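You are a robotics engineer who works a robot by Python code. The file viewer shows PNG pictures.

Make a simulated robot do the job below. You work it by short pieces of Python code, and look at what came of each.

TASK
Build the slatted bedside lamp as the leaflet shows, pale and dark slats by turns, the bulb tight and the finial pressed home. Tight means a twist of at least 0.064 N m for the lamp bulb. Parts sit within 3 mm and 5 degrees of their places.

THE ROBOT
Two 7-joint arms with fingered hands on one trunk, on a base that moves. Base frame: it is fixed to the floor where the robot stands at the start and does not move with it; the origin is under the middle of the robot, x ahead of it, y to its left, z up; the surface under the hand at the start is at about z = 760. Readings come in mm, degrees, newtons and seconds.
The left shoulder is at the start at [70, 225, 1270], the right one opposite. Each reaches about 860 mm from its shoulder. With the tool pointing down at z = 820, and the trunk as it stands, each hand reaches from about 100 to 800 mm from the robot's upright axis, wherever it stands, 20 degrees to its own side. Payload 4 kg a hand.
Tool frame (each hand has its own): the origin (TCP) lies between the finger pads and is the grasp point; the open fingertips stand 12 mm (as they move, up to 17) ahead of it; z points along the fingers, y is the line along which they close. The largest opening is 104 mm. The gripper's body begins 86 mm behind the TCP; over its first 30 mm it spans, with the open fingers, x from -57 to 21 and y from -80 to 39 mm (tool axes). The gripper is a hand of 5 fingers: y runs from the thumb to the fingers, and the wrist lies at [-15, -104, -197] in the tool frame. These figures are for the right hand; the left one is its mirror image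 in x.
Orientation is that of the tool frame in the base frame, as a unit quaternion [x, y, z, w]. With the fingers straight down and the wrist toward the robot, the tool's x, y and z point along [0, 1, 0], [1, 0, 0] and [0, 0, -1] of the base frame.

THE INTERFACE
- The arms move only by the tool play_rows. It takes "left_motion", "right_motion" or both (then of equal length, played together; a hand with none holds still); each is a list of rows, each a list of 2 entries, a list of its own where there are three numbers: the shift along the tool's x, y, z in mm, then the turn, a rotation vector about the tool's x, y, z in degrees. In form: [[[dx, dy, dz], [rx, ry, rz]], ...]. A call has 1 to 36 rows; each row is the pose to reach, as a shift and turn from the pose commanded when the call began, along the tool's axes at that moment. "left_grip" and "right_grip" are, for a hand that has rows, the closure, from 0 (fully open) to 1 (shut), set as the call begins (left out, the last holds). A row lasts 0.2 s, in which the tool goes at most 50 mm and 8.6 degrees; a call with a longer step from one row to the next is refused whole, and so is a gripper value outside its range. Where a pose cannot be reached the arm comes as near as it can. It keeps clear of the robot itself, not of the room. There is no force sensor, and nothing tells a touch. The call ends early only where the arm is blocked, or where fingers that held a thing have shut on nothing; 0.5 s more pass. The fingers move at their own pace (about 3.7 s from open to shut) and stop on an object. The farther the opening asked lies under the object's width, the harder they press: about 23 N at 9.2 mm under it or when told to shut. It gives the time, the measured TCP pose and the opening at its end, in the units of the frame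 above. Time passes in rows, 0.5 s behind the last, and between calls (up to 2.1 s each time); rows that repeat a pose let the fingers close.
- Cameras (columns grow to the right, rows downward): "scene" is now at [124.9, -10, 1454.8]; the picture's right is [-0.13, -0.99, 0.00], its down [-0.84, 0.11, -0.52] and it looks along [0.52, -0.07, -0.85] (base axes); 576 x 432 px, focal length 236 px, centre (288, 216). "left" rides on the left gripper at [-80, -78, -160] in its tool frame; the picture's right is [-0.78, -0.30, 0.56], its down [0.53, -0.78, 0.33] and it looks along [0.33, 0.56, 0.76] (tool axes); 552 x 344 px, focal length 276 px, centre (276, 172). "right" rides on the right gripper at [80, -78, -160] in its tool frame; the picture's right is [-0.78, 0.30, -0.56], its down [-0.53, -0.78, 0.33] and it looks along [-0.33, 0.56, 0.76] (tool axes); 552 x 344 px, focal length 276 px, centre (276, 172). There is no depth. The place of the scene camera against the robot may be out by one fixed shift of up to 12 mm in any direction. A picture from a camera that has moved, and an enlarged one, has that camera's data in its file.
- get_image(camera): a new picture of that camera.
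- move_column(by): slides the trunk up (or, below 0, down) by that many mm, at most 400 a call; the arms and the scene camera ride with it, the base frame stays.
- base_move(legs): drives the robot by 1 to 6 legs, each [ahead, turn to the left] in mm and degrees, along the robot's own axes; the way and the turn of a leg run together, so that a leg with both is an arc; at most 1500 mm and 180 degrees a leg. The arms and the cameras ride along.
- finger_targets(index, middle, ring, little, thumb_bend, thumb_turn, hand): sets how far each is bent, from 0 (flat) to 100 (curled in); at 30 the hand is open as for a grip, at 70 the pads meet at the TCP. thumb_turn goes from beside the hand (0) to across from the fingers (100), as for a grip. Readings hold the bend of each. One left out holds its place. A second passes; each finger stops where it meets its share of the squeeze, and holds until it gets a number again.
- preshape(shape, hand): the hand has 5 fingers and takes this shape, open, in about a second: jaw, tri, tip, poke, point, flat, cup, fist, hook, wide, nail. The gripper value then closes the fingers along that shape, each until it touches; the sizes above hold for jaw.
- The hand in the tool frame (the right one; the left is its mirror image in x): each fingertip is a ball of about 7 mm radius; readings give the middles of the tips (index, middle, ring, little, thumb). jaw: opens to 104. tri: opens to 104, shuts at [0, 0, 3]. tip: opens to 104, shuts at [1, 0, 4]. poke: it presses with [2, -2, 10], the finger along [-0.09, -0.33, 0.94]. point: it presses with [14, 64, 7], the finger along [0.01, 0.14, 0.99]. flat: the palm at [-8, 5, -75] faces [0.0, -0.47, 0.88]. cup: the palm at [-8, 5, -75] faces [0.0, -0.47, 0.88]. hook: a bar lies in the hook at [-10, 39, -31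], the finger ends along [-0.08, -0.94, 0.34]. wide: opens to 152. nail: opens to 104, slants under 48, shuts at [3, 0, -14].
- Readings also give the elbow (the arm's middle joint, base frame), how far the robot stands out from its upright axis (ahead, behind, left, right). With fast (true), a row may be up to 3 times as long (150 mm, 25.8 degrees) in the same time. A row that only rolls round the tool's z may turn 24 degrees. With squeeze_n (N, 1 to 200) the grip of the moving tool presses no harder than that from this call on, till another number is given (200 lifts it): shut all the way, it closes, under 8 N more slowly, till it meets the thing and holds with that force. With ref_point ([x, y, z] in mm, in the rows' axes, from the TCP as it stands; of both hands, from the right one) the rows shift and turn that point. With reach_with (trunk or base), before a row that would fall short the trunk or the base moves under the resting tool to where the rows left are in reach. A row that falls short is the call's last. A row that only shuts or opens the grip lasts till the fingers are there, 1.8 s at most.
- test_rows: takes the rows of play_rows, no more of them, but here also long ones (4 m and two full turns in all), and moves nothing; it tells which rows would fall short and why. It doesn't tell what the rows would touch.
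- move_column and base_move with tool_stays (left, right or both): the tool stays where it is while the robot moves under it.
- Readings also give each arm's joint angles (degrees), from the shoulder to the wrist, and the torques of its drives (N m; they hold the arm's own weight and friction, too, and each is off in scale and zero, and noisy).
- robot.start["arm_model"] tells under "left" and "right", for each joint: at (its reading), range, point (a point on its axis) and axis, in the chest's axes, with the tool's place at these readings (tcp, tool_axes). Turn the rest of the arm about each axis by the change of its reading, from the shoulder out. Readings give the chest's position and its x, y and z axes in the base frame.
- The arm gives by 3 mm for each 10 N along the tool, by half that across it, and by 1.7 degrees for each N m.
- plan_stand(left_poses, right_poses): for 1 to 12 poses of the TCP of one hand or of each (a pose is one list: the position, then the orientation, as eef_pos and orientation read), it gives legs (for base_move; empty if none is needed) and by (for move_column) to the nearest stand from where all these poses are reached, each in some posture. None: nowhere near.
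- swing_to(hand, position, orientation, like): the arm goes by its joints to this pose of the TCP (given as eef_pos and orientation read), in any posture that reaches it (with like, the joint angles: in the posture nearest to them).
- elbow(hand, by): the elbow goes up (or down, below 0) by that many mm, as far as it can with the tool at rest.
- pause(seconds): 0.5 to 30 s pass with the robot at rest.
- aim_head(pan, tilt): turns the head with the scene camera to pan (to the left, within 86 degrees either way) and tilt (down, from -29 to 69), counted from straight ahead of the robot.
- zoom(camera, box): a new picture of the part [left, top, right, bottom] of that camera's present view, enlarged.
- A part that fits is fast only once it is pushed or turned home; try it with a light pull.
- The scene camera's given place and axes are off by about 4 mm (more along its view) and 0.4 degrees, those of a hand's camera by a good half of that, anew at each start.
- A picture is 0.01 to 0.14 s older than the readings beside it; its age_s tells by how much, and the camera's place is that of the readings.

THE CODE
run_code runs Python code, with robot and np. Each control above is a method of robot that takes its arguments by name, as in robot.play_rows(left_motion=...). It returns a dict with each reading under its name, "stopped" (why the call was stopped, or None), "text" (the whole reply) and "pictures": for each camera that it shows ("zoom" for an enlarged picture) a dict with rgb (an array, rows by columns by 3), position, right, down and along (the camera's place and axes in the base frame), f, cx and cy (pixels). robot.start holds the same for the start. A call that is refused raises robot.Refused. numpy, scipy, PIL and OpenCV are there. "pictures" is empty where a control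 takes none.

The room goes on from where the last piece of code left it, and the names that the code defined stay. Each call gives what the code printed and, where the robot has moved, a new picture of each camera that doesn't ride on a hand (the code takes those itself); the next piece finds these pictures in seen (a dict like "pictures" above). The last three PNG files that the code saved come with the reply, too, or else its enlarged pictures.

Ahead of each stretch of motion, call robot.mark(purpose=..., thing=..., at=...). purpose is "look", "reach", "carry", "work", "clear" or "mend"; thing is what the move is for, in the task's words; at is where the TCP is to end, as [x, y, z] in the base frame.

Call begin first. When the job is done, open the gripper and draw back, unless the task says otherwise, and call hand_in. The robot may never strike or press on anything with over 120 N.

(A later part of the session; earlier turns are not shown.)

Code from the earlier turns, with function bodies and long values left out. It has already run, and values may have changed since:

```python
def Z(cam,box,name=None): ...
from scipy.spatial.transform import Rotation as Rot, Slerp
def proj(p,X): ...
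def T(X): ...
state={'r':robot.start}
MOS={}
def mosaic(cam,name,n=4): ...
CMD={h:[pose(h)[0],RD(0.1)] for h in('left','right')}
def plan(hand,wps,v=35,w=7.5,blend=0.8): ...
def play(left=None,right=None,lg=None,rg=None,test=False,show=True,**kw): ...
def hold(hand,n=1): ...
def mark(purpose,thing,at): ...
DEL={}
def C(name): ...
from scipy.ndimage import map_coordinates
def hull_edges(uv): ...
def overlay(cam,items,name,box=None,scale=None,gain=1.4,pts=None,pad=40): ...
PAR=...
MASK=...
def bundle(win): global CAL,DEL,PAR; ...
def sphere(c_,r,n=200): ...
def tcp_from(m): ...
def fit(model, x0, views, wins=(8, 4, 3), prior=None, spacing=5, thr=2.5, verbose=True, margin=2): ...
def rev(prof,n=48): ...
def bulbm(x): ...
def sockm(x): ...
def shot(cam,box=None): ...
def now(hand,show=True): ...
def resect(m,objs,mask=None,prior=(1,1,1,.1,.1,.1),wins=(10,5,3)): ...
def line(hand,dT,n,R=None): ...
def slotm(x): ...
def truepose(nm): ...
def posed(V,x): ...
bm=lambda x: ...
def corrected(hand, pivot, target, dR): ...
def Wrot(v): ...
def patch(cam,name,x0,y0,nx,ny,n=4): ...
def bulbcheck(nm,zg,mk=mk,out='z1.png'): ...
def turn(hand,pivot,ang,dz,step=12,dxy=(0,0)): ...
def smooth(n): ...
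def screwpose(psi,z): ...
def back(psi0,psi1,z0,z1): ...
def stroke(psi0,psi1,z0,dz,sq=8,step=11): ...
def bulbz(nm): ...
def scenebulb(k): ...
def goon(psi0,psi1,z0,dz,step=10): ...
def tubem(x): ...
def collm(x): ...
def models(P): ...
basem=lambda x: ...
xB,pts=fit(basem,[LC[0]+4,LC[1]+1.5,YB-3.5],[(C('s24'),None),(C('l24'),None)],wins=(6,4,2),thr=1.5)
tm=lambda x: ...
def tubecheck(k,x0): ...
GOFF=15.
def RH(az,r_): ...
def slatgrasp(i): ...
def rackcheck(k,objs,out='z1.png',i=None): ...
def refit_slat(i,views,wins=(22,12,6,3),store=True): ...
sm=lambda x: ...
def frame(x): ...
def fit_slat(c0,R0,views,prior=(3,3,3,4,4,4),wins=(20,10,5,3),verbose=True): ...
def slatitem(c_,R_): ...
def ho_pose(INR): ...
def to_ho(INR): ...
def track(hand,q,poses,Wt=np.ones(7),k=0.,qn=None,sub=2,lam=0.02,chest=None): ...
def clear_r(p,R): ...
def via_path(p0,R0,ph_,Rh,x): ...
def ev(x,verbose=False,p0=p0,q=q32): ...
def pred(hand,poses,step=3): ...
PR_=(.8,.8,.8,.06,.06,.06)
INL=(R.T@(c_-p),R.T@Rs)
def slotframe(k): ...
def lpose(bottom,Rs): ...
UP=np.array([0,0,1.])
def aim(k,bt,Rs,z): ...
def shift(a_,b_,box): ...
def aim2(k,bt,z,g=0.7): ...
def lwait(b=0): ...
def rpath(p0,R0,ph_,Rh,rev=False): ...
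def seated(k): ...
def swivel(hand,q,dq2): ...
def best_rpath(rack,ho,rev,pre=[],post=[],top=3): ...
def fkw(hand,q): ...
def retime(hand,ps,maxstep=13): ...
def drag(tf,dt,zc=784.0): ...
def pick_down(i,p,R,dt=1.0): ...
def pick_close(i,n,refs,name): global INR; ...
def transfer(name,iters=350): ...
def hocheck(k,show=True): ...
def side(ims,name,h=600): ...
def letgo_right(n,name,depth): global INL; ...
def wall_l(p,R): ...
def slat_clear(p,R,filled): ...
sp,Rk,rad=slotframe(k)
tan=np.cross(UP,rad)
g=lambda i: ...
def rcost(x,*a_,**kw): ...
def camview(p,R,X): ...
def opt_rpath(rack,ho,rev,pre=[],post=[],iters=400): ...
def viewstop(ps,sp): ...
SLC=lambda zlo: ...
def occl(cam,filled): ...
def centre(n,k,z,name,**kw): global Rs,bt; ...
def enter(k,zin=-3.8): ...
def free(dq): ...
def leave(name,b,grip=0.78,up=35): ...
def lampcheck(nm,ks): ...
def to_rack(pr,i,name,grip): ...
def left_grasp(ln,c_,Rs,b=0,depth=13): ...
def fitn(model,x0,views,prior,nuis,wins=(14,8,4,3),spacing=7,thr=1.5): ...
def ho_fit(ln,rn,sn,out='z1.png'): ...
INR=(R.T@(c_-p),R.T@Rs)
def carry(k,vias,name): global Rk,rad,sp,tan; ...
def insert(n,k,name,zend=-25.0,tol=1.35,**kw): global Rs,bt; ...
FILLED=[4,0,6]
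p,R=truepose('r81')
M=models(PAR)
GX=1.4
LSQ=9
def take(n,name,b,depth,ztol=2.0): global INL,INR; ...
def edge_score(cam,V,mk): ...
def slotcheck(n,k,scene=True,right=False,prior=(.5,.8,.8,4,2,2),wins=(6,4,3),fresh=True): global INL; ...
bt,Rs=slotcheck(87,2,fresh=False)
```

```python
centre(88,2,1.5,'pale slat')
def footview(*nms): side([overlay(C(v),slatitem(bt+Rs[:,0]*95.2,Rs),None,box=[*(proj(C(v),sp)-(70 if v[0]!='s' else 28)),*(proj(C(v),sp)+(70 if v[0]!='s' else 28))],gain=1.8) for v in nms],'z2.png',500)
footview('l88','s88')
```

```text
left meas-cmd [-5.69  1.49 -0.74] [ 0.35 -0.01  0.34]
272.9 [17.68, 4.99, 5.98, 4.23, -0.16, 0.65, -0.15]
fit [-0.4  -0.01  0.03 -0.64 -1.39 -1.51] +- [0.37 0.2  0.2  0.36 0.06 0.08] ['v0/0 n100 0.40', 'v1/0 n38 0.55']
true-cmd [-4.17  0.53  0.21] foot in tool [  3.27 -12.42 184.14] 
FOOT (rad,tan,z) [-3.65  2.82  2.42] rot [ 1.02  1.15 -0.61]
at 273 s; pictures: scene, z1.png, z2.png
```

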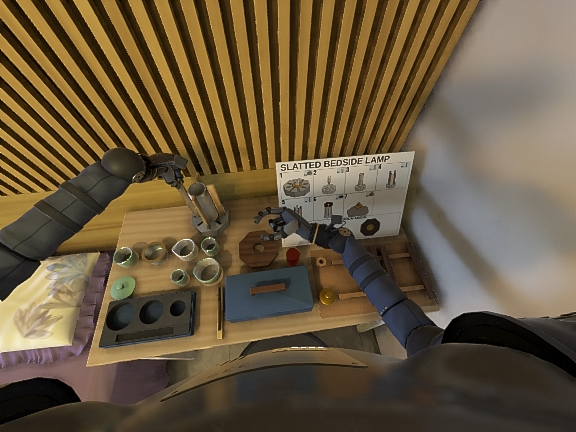

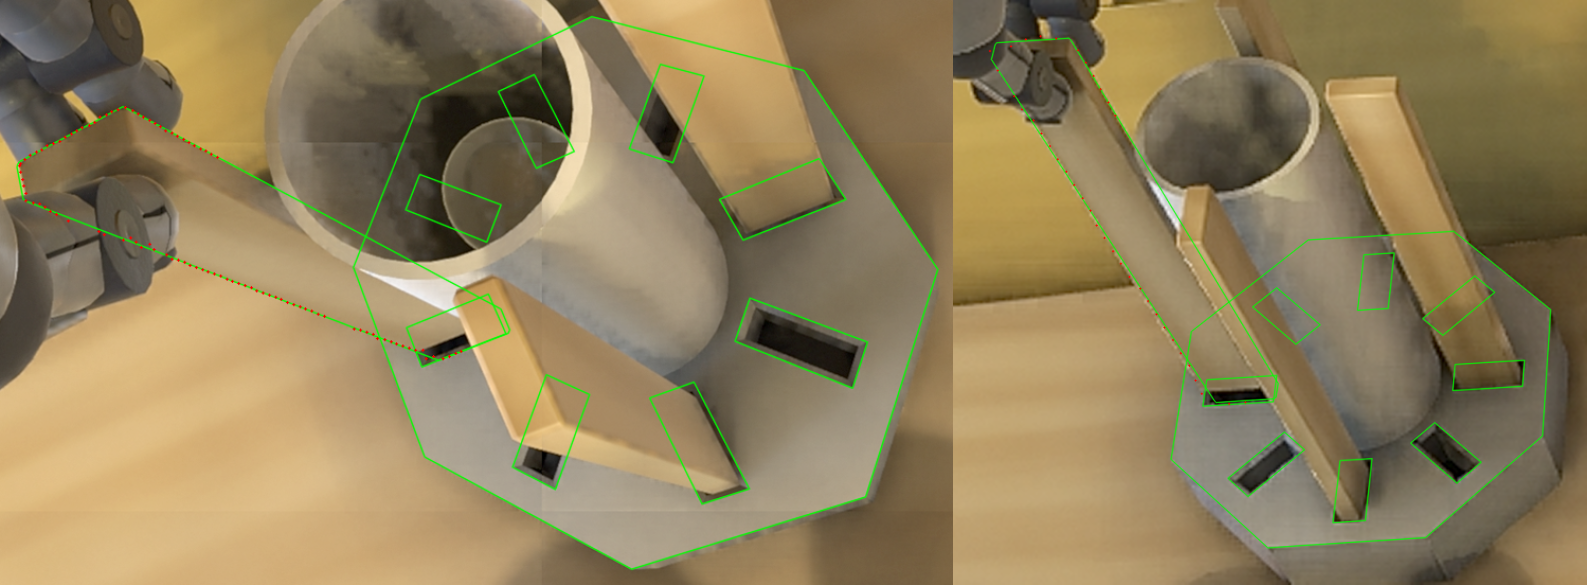

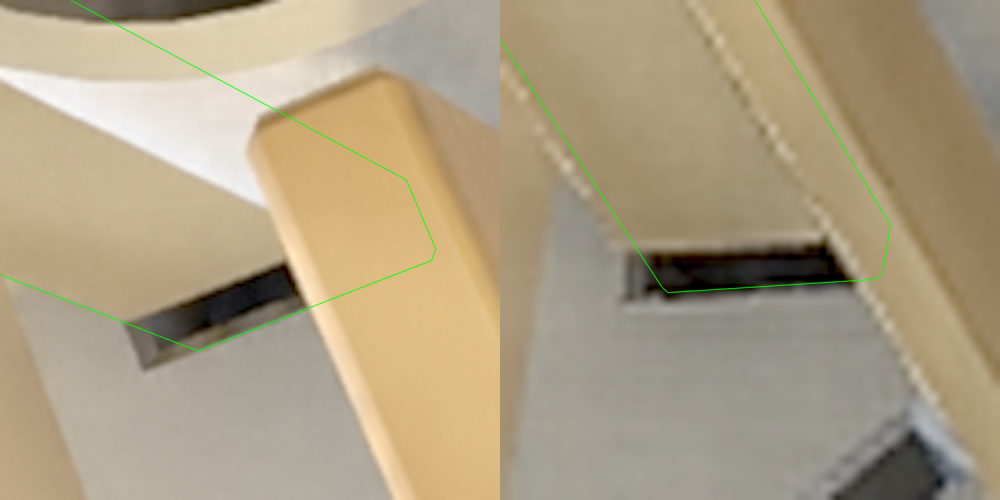

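```python
CW=np.array([[.25,.25,.25],[2.0,0,-2.0],[1.5,-1.5,0]])
def edge_score(cam,V,mk):
    uv=proj(cam,V);P=[];N=[];Zs=[]
    for e,(i,j) in enumerate(hull_edges(uv)):
        dv=uv[j]-uv[i];ln=np.linalg.norm(dv)
        if ln<8: continue
        n=max(1,int(ln/(4 if ln<100 else 10)))
        for s_ in(np.arange(n)+.5)/n:
            p=uv[i]+dv*s_;X=V[i]+(V[j]-V[i])*s_
            if mk is None or mk(p,X): P.append(p);N.append([-dv[1]/ln,dv[0]/ln]);Zs.append(X[2])
    if not P: return 0
    P=np.array(P);N=np.array(N);N*=np.sign(np.sum(N*(uv.mean(0)-P),1))[:,None]
    smp=lambda Q:np.stack([map_coordinates(cam['rgb'][...,c],[Q[:,1]-.5,Q[:,0]-.5],order=1,output=float) for c in range(3)],1)@CW.T
    o,i1,i2,i3=smp(P-2*N),smp(P+2*N),smp(P+5*N),smp(P+(10 if cam['cam']!='scene' else 6.5)*N);nr=lambda v:np.minimum(np.linalg.norm(v,axis=1),25)
    return np.sum(nr(i1-o)-5-0.8*np.maximum(nr(i1-i2),nr(i1-i3))*(np.array(Zs)<V[:,2].min()+25))
p,R=truepose('l88');Rs_=R@INL[1]@Rot.from_rotvec(np.radians([0.64,1.39,1.51])).as_matrix();c_=p+R@INL[0]+(R@INL[1])[:,0]*85-Rs_[:,0]*85;INL=(R.T@(c_-p),R.T@Rs_)
bt,Rs=slotcheck(88,2,fresh=False,wins=(4,3));footview('l88','s88')
```

```text
fit [ 0.28 -0.07  0.01  0.09 -0.1  -0.11] +- [0.37 0.2  0.2  0.35 0.05 0.07] ['v0/0 n101 0.24', 'v1/0 n38 0.63']
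true-cmd [-4.17  0.53  0.21] foot in tool [  7.46  -8.04 184.  ] 
FOOT (rad,tan,z) [ 0.81 -1.27  2.64] rot [-0.28 -0.25  0.12]
at 273 s; pictures: z1.png, z2.png
```

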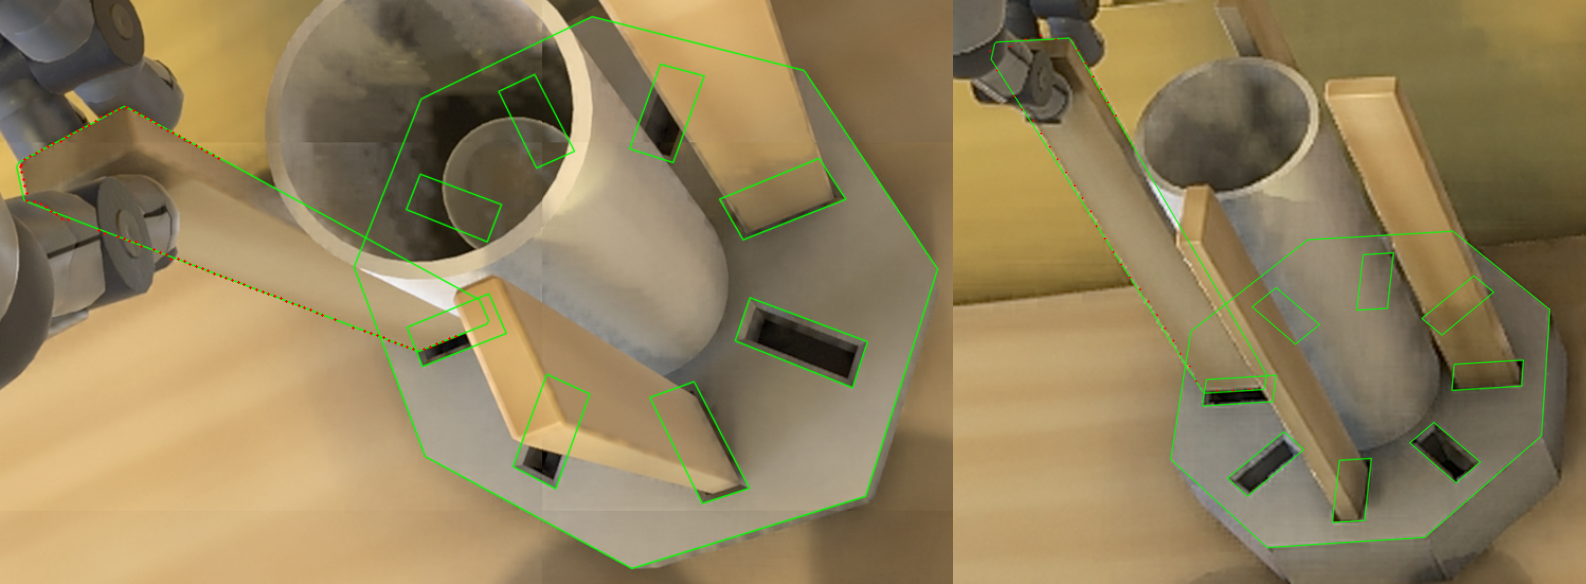

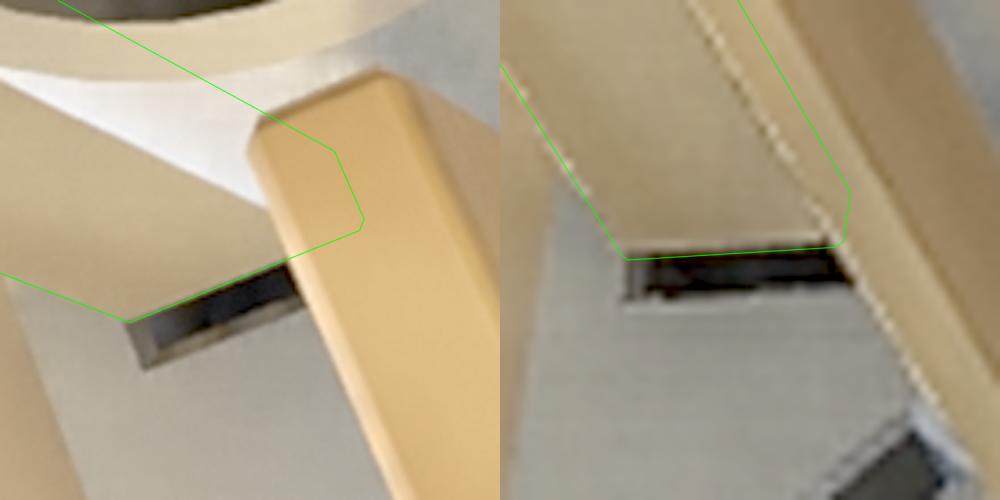

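```python
import inspect
insert(89,2,'pale slat',tol=1.6)
```

```text
left meas-cmd [-5.51  1.25 -0.7 ] [0.42 0.23 0.33]
enter dq [-0.32  0.41  0.27  0.52 -0.15 -0.11  0.1 ]
fit [-0.05  0.12 -0.07 -0.59 -0.75 -0.92] +- [0.38 0.2  0.2  0.36 0.26 0.3 ] ['v0/0 n98 0.31', 'v1/0 n34 0.44']
true-cmd [-4.16  0.86  0.18] foot in tool [  4.61 -10.66 184.  ] 
FOOT (rad,tan,z) [-2.36  2.24 -3.87] rot [ 0.56  0.67 -0.47]
   left meas-cmd [-4.45  0.08  0.63] [0.27 0.06 0.25]
seat dq [-1.69 -0.14 -0.43 -0.04  0.02 -0.25  0.01] [[-9.5, 7.0, 4.1], [9.1, 7.4, 4.7], [24.7, -4.3, -65.4], [37.5, -5.9, -70.1], [-0.1, -9.9, 3.2]]
at 275 s; pictures: scene, z1.png
```

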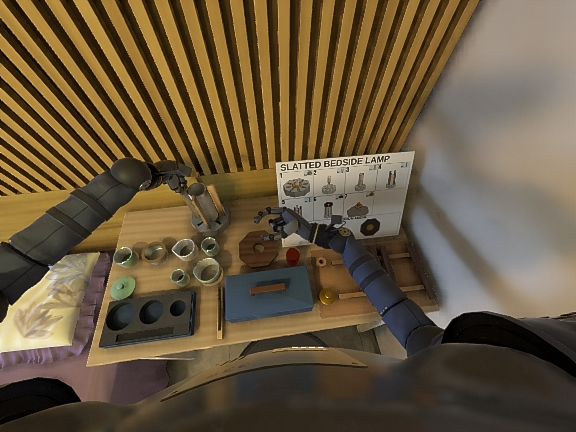

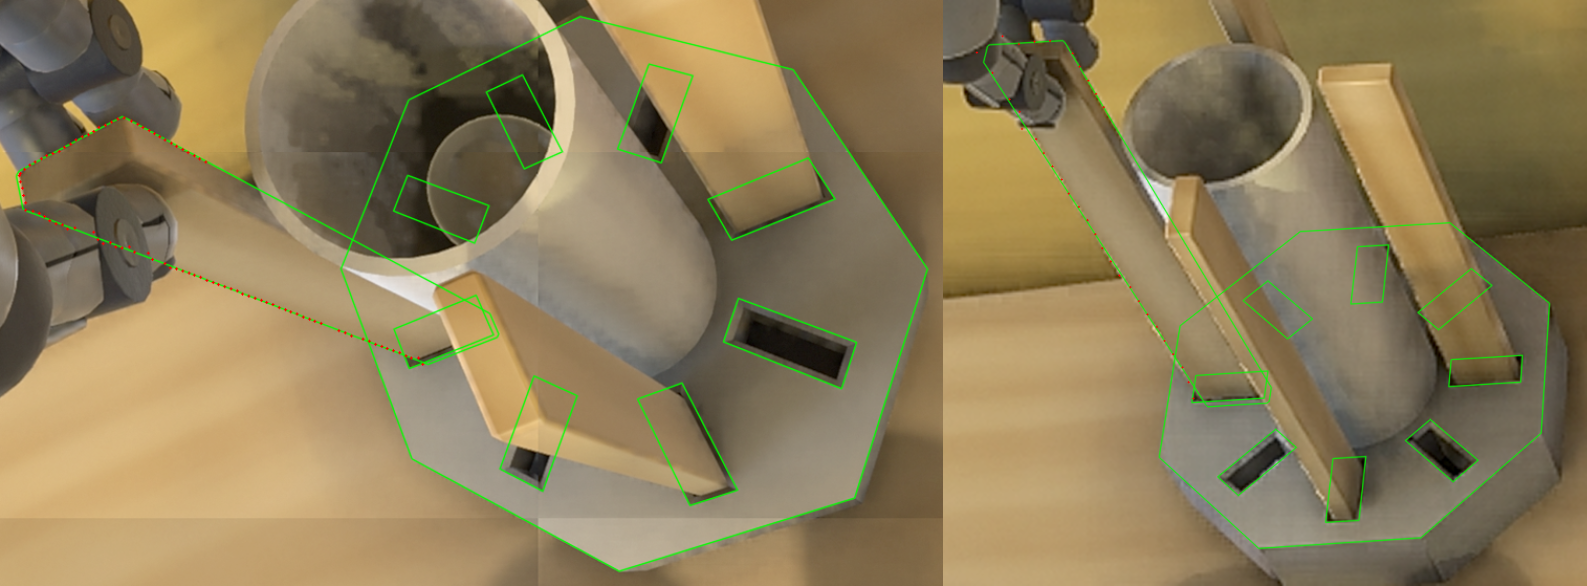

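```python
bt,Rs=slotcheck(93,2)
print(state['r']['right_fingertips'], state['r']['right_grip_width'])
```

```text
fit [-0.06  0.13  0.25  0.7  -0.44  0.04] +- [0.39 0.22 0.22 0.42 0.31 0.35] ['v0/0 n83 0.39', 'v1/0 n27 0.52']
true-cmd [-3.91  0.41  1.29] foot in tool [  4.67 -11.81 183.99] 
FOOT (rad,tan,z) [ -2.84   2.81 -23.94] rot [0.92 0.64 0.21]
[[8.8, 27.5, 3.9], [-8.9, 28.4, 3.7], [-24.7, -7.5, -56.4], [-36.2, -8.2, -61.9], [-0.1, -29.2, 2.5]] 42.0
at 275 s; pictures: z1.png
```

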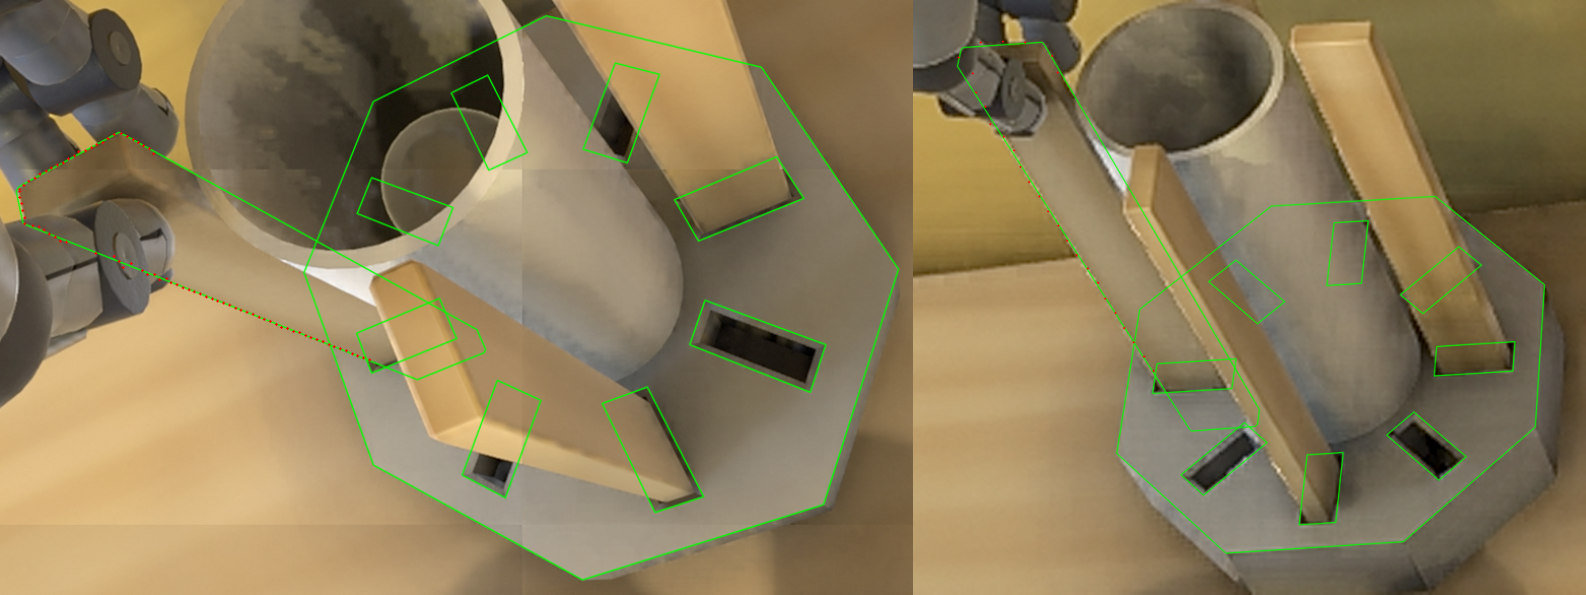

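```python
leave('pale slat',0);FILLED=[4,0,6,2]
pg,Rg=slatgrasp(4); pr_next=retime('right',opt_rpath((pg+UP*40,Rg),CMD['right'],True,iters=500))
to_rack(pr_next,4,'dark slat',0.745)
p,R=rackcheck(94,[2,3],i=4); print(refit_slat(4,[(C('r94'),MASK['r2'])]), PAR['sl'][4:].reshape(-1,3), GOFF)
```

```text
pred left 17 elbow t 510.0 569.0 qmin [ 41.  35. -63.  91.  31. -70.  -5.] qmax [ 59.  48. -54. 115.  72. -56.  46.] step 5.0 end [ 59.  35. -63. 115.  72. -70.  -5.]
t 279.0 stopped None chest [ 119.09  110.35 1350.7 ]
  left T [ 557.44  128.25 1098.9 ] y [ 0.26 -0.97 -0.  ] z [-0.  0. -1.] w 21.2 q [ 58.  35. -63. 116.  72. -71.  -4.] elbow [ 429.  508. 1211.]
  right T [559.46 127.51 955.3 ] y [0.97 0.22 0.01] z [-0.23  0.97  0.  ] w 42.0 q [  1.  12. -20.  79. 114. -50. -18.] elbow [ 214. -173. 1025.]
   left meas-cmd [-3.76 -1.75  0.6 ] [0.09 0.13 0.04]
rpath 42.4 (22, 443, -236, -302, 33, 27, np.float64(12.0), array([-19.,  12.,  -1., 109., -26., -95.,  96.])) [  0.36   0.98  15.32   6.45 900.64 958.94  11.26   3.7    0.12  -4.01 -10.9    9.75]
 pred right 27 elbow t -238.0 -174.0 qmin [-23.  12. -32.  80. -26. -95. -18.] qmax [  1.  24.   4. 125. 114. -23.  99.] step 15.0 end [-18.  12.  -2. 104. -26. -91.  99.]
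t 284.8 stopped None chest [ 120.07  109.78 1348.8 ]
  left T [ 557.59  128.67 1098.8 ] y [ 0.26 -0.96 -0.  ] z [-0.  0. -1.] w 21.2 q [ 58.  35. -62. 116.  72. -71.  -4.] elbow [ 434.  509. 1210.]
  right T [ 425.77 -266.66  798.3 ] y [-0.05 -1.    0.01] z [ 0.   -0.01 -1.  ] w 24.8 q [-18.  12.  -2. 105. -26. -92.  99.] elbow [ 109. -183. 1038.]
   right meas-cmd [ 1.15 -0.64  0.5 ] [-0.34 -0.13  0.15]
[[8.9, 19.4, 4.2], [-8.9, 19.9, 4.1], [-24.5, -6.8, -54.8], [-36.9, -7.8, -61.8], [0.0, -20.5, 2.7]]
[-1.13 -0.35  0.16  0.   -0.01  0.02] true [ 426.77 -266.46  797.39] true-cmd [ 2.15 -0.44 -0.41] [-0.32 -0.06  0.06]
fit [ 440.05 -267.14   -3.17] +- [0.04 0.04 0.04] ['v0/0 n149 0.76']
[ 440.05 -267.14   -3.17] [[ 443.66  -98.65   -1.5 ]
 [ 441.71 -137.86   -1.22]
 [ 442.4  -193.8    -0.9 ]
 [ 441.8  -231.56   -1.16]
 [ 440.05 -267.14   -3.17]
 [ 436.57 -287.55   -2.29]
 [ 439.78 -312.41    1.57]
 [ 437.31 -367.27    1.3 ]] 15.0
at 285 s; pictures: scene, z1.png
```

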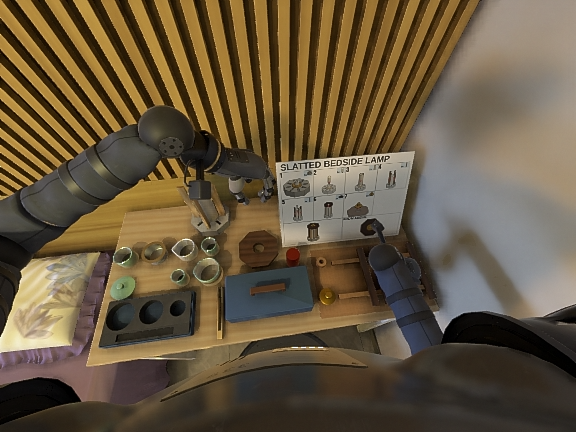

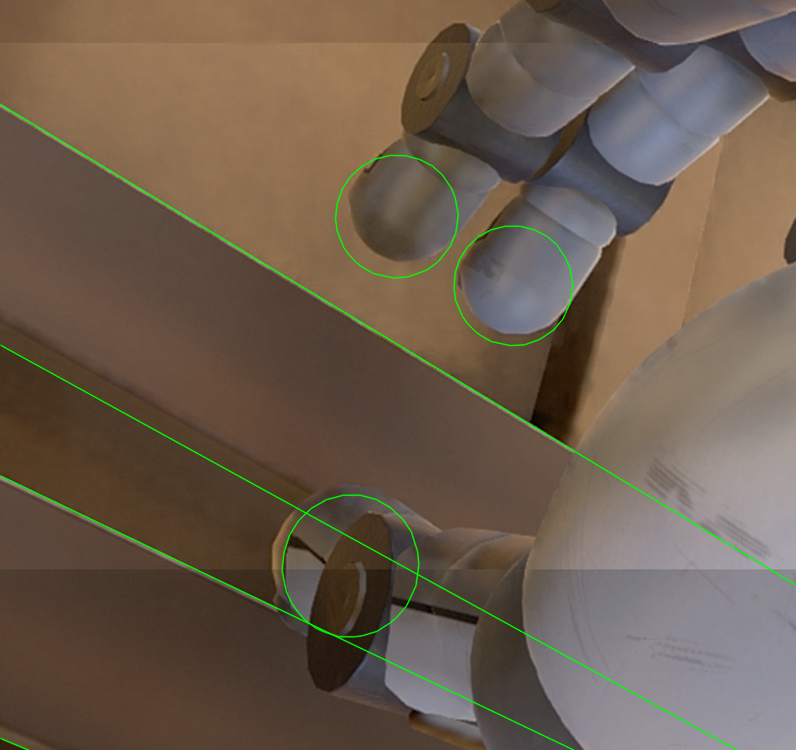

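```python
dq=pick_down(4,p,R,-3.3)
if dq[3]>-1.2:
    pick_close(4,95,[2,3],'dark slat')
else:
    p,R=rackcheck(95,[2,3],i=4)
```

```text
right meas-cmd [ 0.61 -1.12  0.4 ] [-0.21  0.17  0.03]
dq [0.34 0.77 0.18 0.53 0.07 0.   0.03] [[8.9, 19.4, 4.2], [-8.9, 19.9, 4.1]]
   right meas-cmd [ 0.64 -1.32  0.5 ] [-0.21  0.17  0.03]
17.4 [[9.0, 15.8, 5.0], [-9.4, 16.1, 4.5], [-24.0, -7.0, -63.0], [-36.0, -8.6, -68.3], [-0.5, -16.2, 2.8]]
   right meas-cmd [ 1.22 -1.14  1.1 ] [-0.21  0.17  0.03]
17.4 [[9.0, 15.8, 5.0], [-9.4, 16.1, 4.5], [-25.8, -4.7, -64.7], [-37.8, -5.8, -70.9], [-0.5, -16.2, 2.8]]
[ 0.92 -1.47  0.45  0.04  0.01 -0.02] true [ 422.43 -270.58  824.11] true-cmd [-0.49 -1.41  2.21] [-0.21  0.34  0.13]
fit [ 0.87 -2.38 -0.9   2.83  0.09 -0.32] +- [0.16 0.3  0.69 1.17 0.29 0.14] ['v0/0 n204 0.06']
[15.91  1.97  4.7 ] [2.83 0.12 0.68]
at 289 s; pictures: scene, z1.png
```

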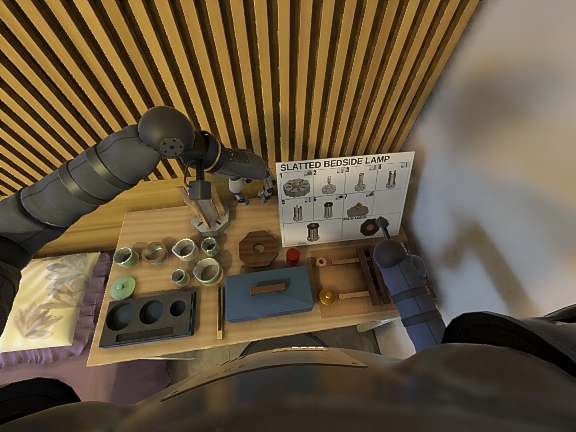

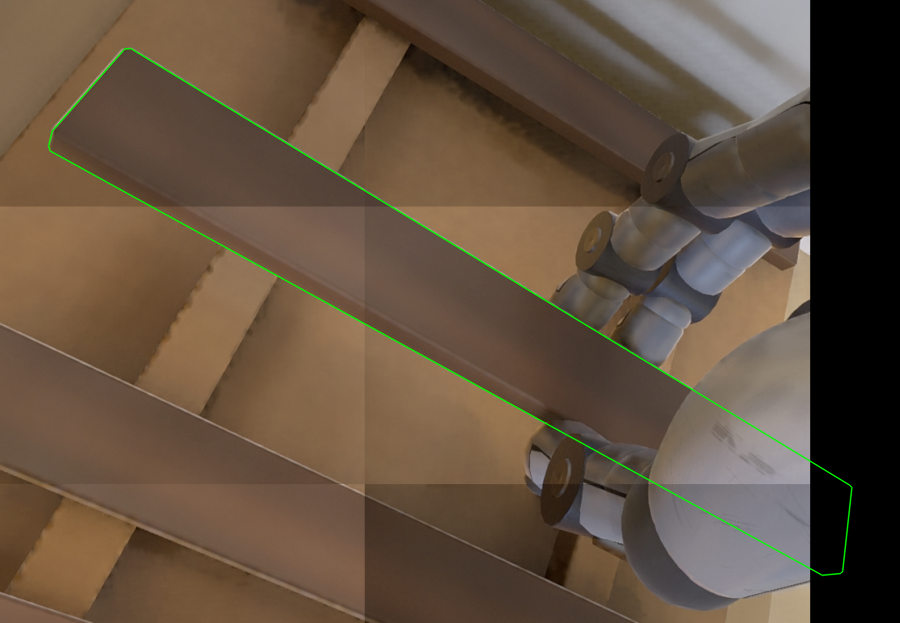

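```python
INR=(np.array([15.9,0.5,4.5]),INR[1])
transfer('dark slat',400)
take(96,'dark slat',0,7.5,ztol=0.8)
```

```text
rpath 22.8 (22, 440, -224, -247, 26, 12, np.float64(7.0), array([ -1.,   7., -13.,  81., 105., -54., -13.])) [  0.34   0.8   20.89  27.83 860.89 925.74 -11.86  15.09   0.25 -12.19  -3.41  22.42]
t 293.8 stopped None chest [ 118.2   110.23 1349.2 ]
  left T [ 557.59  128.67 1098.9 ] y [ 0.26 -0.96 -0.  ] z [-0.  0. -1.] w 21.2 q [ 58.  35. -62. 116.  72. -71.  -4.] elbow [ 431.  507. 1209.]
  right T [558.41 125.55 955.  ] y [ 0.98  0.21 -0.02] z [-0.21  0.98  0.01] w 16.8 q [  0.  11. -19.  81. 111. -49. -15.] elbow [ 208. -171. 1024.]
   right meas-cmd [ 1.15 -0.23  1.1 ] [0.21 0.38 0.  ]
[[9.0, 15.8, 5.0], [-9.4, 16.1, 4.5], [-25.2, -4.4, -65.3], [-37.8, -5.8, -70.9], [-0.5, -16.2, 2.8]]
L true-cmd [-4.45 -1.6  -0.84] R true-cmd [ 0.55 -0.58  0.41]
fitn [-0.42  0.32  1.72 -2.06 -0.59  0.78] nuis [0.   1.13 0.46] ['n113 0.42', 'n235 0.37', 'n43 0.42']
slat top [ 556.93  126.47 1064.98] axis [-0.008, -0.015, 1.0]
   left meas-cmd [-3.86 -0.66 -0.89] [0.06 0.4  0.02]
L true-cmd [-4.36 -0.62 -0.15] R true-cmd [ 0.55 -0.98  0.36]
fitn [ 0.09 -0.35 -0.11 -0.19  0.05  0.04] nuis [0.   0.97 0.34] ['n129 0.42', 'n225 0.55', 'n44 0.52']
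slat top [ 557.32  126.43 1065.02] axis [-0.008, -0.014, 1.0]
centring [ 0.3  -1.03 -0.65]
   left meas-cmd [-3.46  0.04 -0.39] [0.06 0.4  0.02]
297.3 2.5 [[-8.1, 7.6, 3.9], [8.7, 8.6, 3.7], [25.2, -5.9, -65.3], [36.4, -6.4, -69.5], [-0.5, -10.4, 2.7]]
L true-cmd [-4.25 -0.97 -0.27] R true-cmd [ 0.61 -0.86  0.36]
fitn [ 0.22 -0.26 -0.16 -0.39  0.12 -0.73] nuis [0.   0.46 0.44] ['n128 0.33', 'n208 0.67', 'n45 0.50']
slat top [ 558.47  126.93 1065.16] axis [0.005, -0.01, 1.0]
in tool [ 2.53 -1.26  4.  ]
   right meas-cmd [ 1.19 -0.53  1.1 ] [0.21 0.38 0.  ]
299.1 2.5 [[-8.1, 7.6, 3.9], [8.7, 8.6, 3.7], [24.9, -5.5, -65.2], [36.6, -6.2, -69.5], [-0.5, -10.4, 2.7]]
L true-cmd [-4.17 -0.99 -0.39] R true-cmd [ 0.66 -0.95  0.4 ]
fitn [ 0.43 -2.08 -1.47 -0.14 -0.78  1.46] nuis [0.   1.05 0.41] ['n130 0.51', 'n213 0.29', 'n44 0.47']
slat top [ 558.15  126.95 1065.6 ] axis [-0.017, -0.028, 0.999]
in tool [ 2.35 -1.49  3.44] bottom [  4.9   -3.52 186.31]
at 299 s; pictures: scene, z1.png, z2.png, z3.png
```

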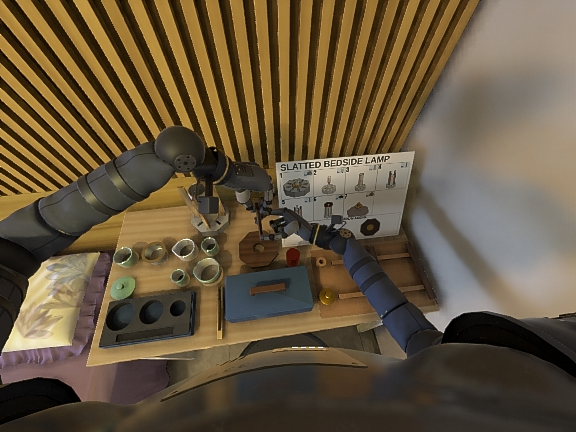

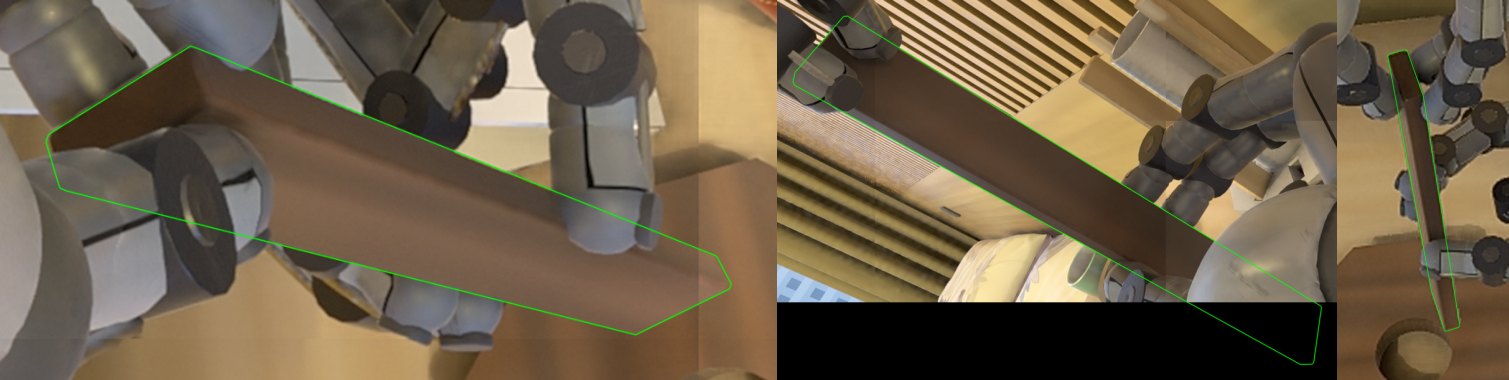

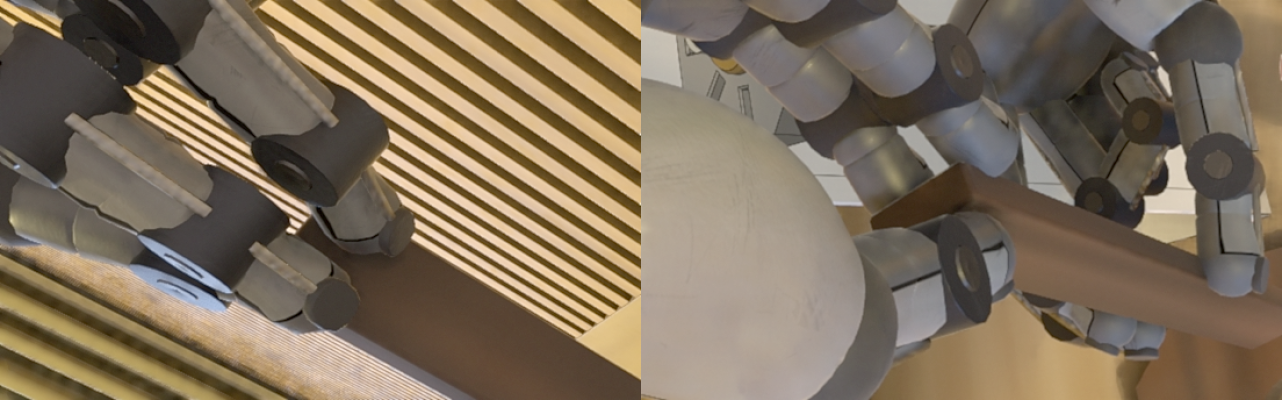

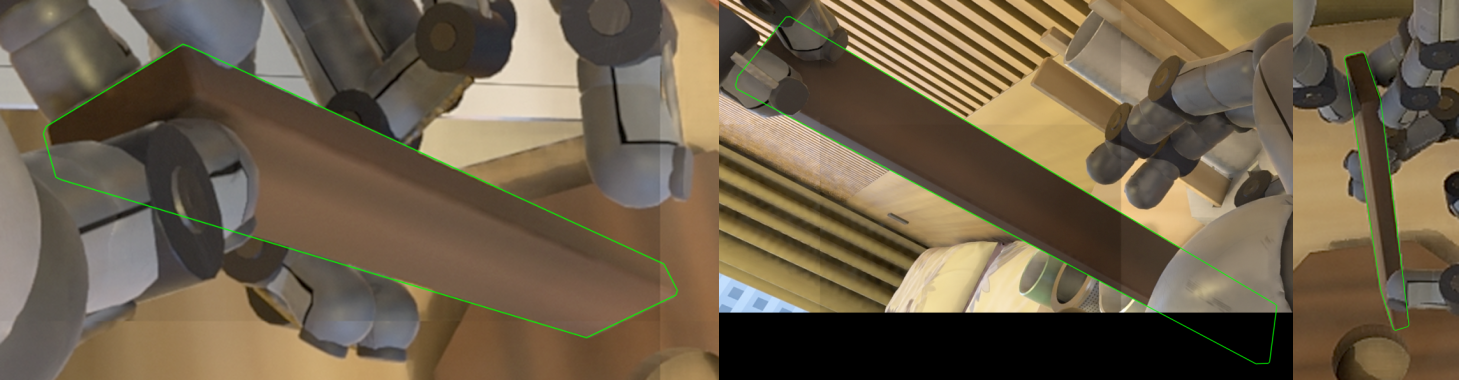

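```python
carry(7,[(5,-110,60,0.55,1),(16,-52,45,0.85,0.8),(16,-14,35,1,0.6)],'dark slat')
bt,Rs=slotcheck(100,7)
```

```text
pred left 27 elbow t 420.0 539.0 qmin [ 50.  18. -65.  77.  12. -97. -10.] qmax [ 55.  41. -55. 116.  71. -66.  83.] step 7.0 end [ 50.  19. -56.  77.  12. -93.  83.]
27 wall 19.648230684861915 slat [41. 33. 25. 18. 12.  6.  5. 10. 15. 15.  9.  6.  6.  6.]
t 304.8 stopped None chest [ 118.41  110.16 1349.1 ]
  left T [757.51 283.05 984.1 ] y [0.74 0.68 0.01] z [ 0.02 -0.   -1.  ] w 2.1 q [ 50.  19. -56.  79.  12. -93.  84.] elbow [ 436.  430. 1153.]
  right T [558.55 125.27 955.  ] y [ 0.98  0.21 -0.02] z [-0.21  0.98  0.01] w 40.0 q [  0.  11. -19.  81. 111. -49. -15.] elbow [ 211. -171. 1026.]
   left meas-cmd [-5.23  1.82 -0.69] [-0.08 -0.   -0.05]
2.1 [[-8.5, 7.3, 5.6], [8.7, 8.6, 3.7], [24.9, -4.8, -65.9], [36.6, -6.2, -69.5], [-0.5, -10.4, 2.7]] [21.27, 0.85, 4.5, 5.73, -0.5, 0.12, -0.08]
fit [-0.24 -0.11  0.44 -1.18 -2.38  0.45] +- [0.26 0.13 0.14 0.27 0.04 0.05] ['v0/0 n158 0.39', 'v1/0 n19 0.40']
true-cmd [-3.65  0.67 -0.25] foot in tool [  6.58 -10.53 186.29] 
FOOT (rad,tan,z) [-1.26 -6.41  3.97] rot [-2.39  0.46 -1.25]
at 305 s; pictures: scene, z1.png
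```

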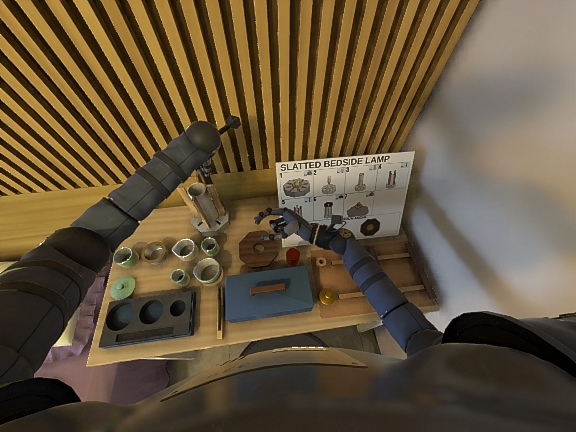

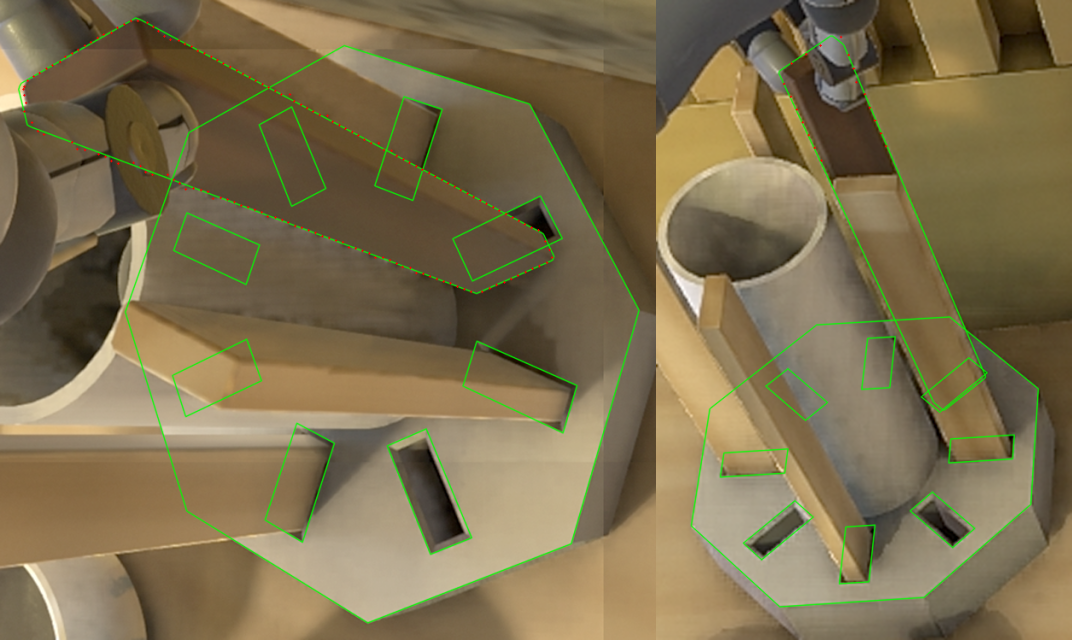

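```python
print(centre(101,7,1.0,'dark slat'))
u=proj(shot('right'),sp+UP*175);print(u)
side([g(Z('right',[int(u[0]-46),max(0,int(u[1]-30)),int(u[0]+46),max(0,int(u[1]-30))+60])['rgb']),g(Z('scene',[170,150,266,222])['rgb'])],'z2.png',560)
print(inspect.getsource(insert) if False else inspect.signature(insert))
```

```text
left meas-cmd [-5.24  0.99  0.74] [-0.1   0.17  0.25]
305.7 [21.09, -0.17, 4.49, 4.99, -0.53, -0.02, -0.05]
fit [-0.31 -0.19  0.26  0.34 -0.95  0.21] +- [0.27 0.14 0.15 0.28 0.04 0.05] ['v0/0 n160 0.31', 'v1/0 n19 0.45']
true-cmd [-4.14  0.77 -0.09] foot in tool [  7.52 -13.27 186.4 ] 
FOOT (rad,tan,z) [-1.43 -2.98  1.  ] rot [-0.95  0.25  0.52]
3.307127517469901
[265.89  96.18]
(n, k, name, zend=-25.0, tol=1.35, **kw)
at 306 s; pictures: scene, z1.png, z2.png
```

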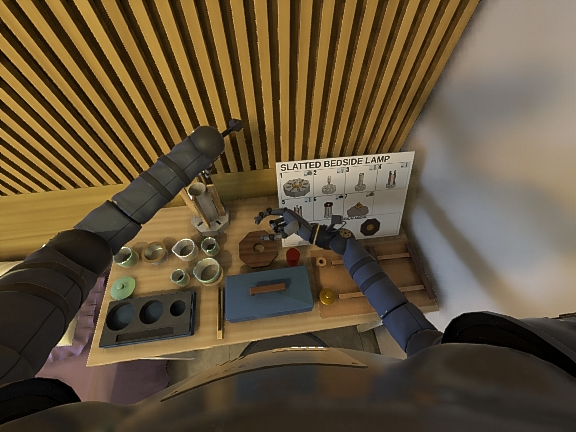

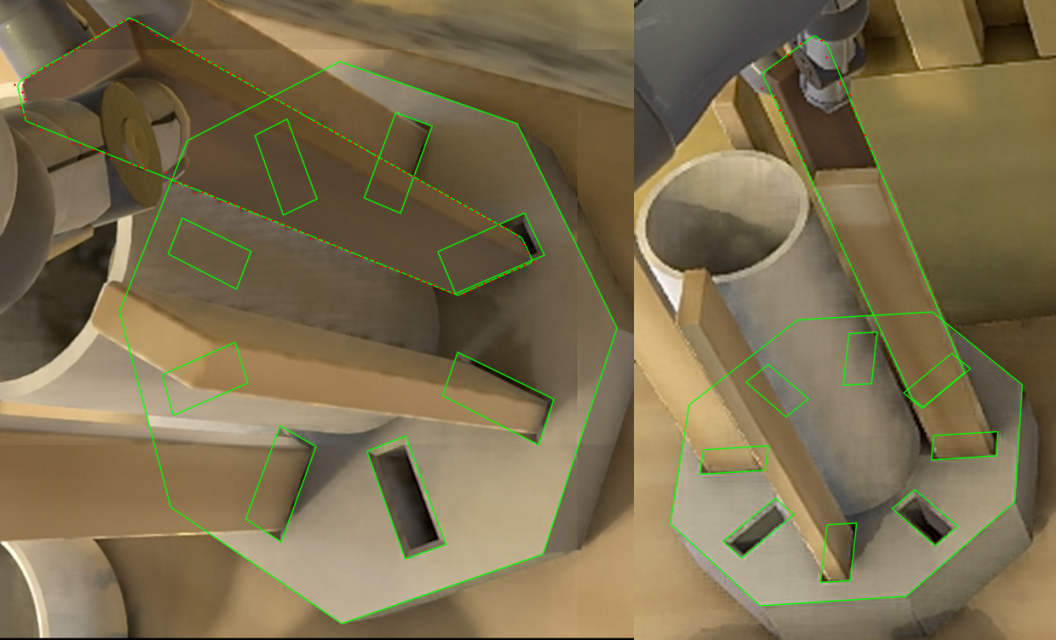

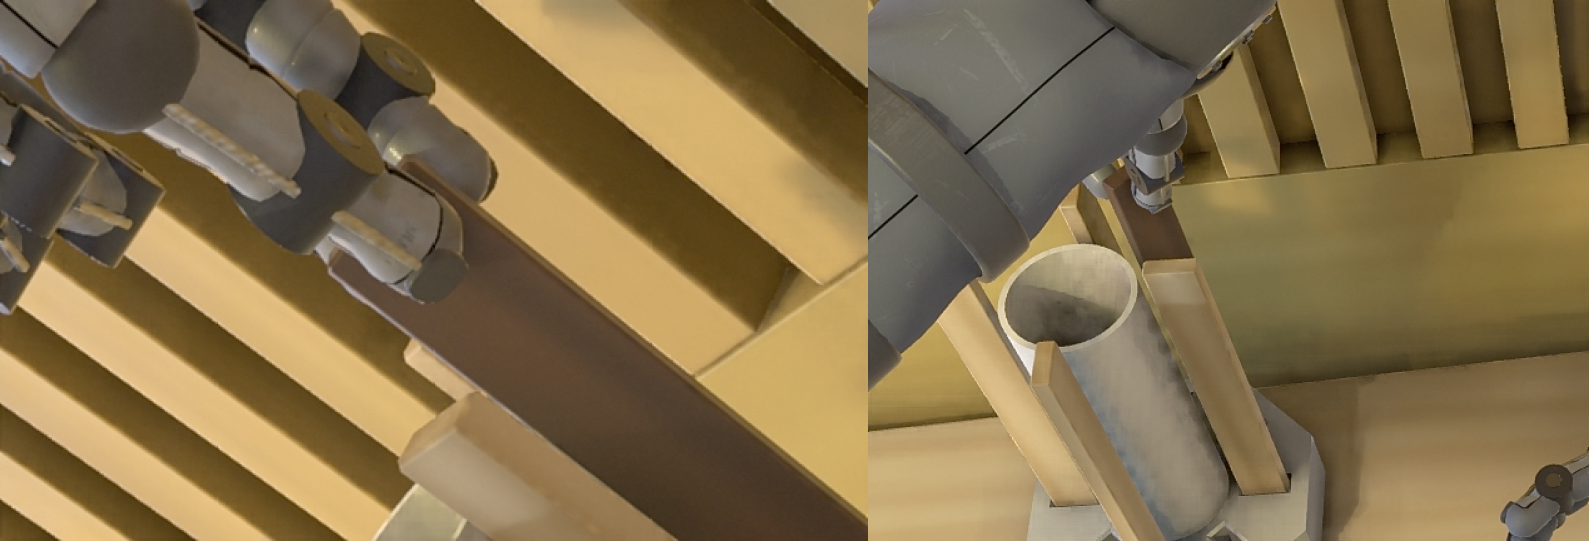

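```python
bt=bt-tan*0.8
centre(102,7,1.0,'dark slat')
insert(103,7,'dark slat',zend=-8.5,tol=1.5)
```

```text
left meas-cmd [-4.67  0.65 -0.17] [0.   0.5  0.36]
306.4 [20.81, 0.72, 4.52, 5.59, -0.56, 0.12, -0.05]
fit [-0.27 -0.04  0.07  0.15 -0.08  0.02] +- [0.27 0.14 0.16 0.27 0.04 0.05] ['v0/0 n161 0.28', 'v1/0 n19 0.67']
true-cmd [-3.96  0.68 -0.22] foot in tool [  7.62 -13.47 186.66] 
FOOT (rad,tan,z) [-0.54 -0.34  0.68] rot [-0.38  0.22  0.22]
   left meas-cmd [-4.92 -0.14 -1.29] [0.   0.5  0.36]
enter dq [ 0.72 -0.97 -0.05 -0.59  0.05  0.04 -0.05]
fit [ 0.12 -0.36 -0.04 -0.41  0.25 -0.07] +- [0.29 0.15 0.17 0.37 0.2  0.18] ['v0/0 n148 0.23', 'v1/0 n17 0.96']
true-cmd [-4.08 -0.14 -0.62] foot in tool [  7.74 -12.71 186.58] 
FOOT (rad,tan,z) [ 0.16  0.12 -4.08] rot [-0.09  0.16 -0.22]
   left meas-cmd [-4.05 -0.63  0.84] [0.   0.5  0.36]
seat dq [ 0.02 -0.82 -0.12 -0.53  0.    0.07  0.01] [[-9.1, 7.8, 4.5], [8.7, 8.6, 3.7], [24.9, -4.8, -65.9], [36.6, -6.2, -69.5], [-0.5, -10.4, 2.7]]
at 308 s; pictures: scene, z1.png
```

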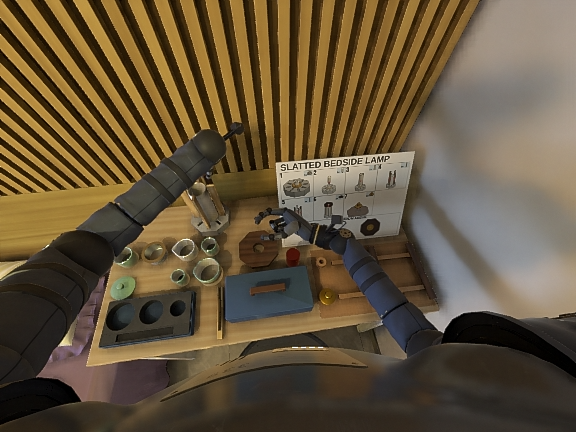

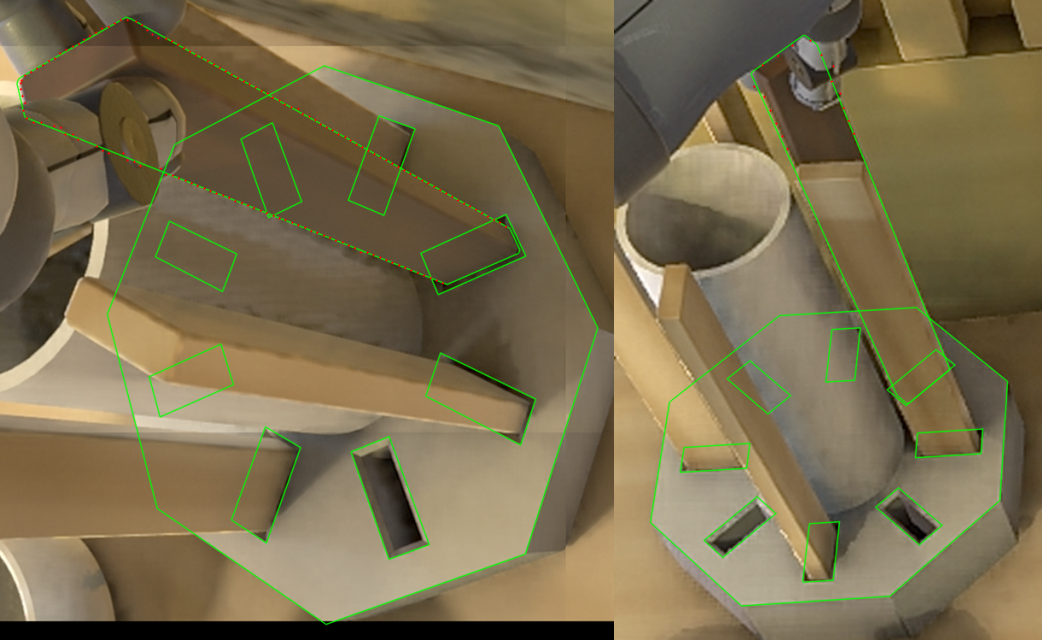

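```python
def release(n,k,name,grip=0.84):
    mark('clear',name,CMD['left'][0]);r=play(left=hold('left',2),lg=grip,show=False);print(r['t'],r['left_grip_width'],r['left_fingertips'])
    ln,sn,rn='l%d'%n,'s%d'%n,'r%d'%n
    patch('left',ln,245,130,2,2);m=MOS[ln];m2=patch('left','tmp',245,258,2,1);m['rgb'][1208:]=m2['rgb'][1208:]
    patch('scene',sn,150,150,1,1)
    u=proj(shot('right'),slotframe(k)[0]+UP*160)
    side([lampcheck(ln,[k]),lampcheck(sn,[k]),g(Z('right',[int(u[0]-46),max(0,int(u[1]-35)),int(u[0]+46),max(0,int(u[1]-35))+70])['rgb'])],'z1.png',560)
release(107,7,'dark slat')
```

```text
left meas-cmd [-3.83 -0.7   0.54] [0.   0.5  0.36]
309.7 15.4 [[-8.8, 14.1, 3.4], [8.9, 14.7, 3.6], [25.4, -7.1, -57.5], [35.6, -7.7, -62.8], [0.1, -16.4, 2.8]]
at 310 s; pictures: scene, z1.png
```

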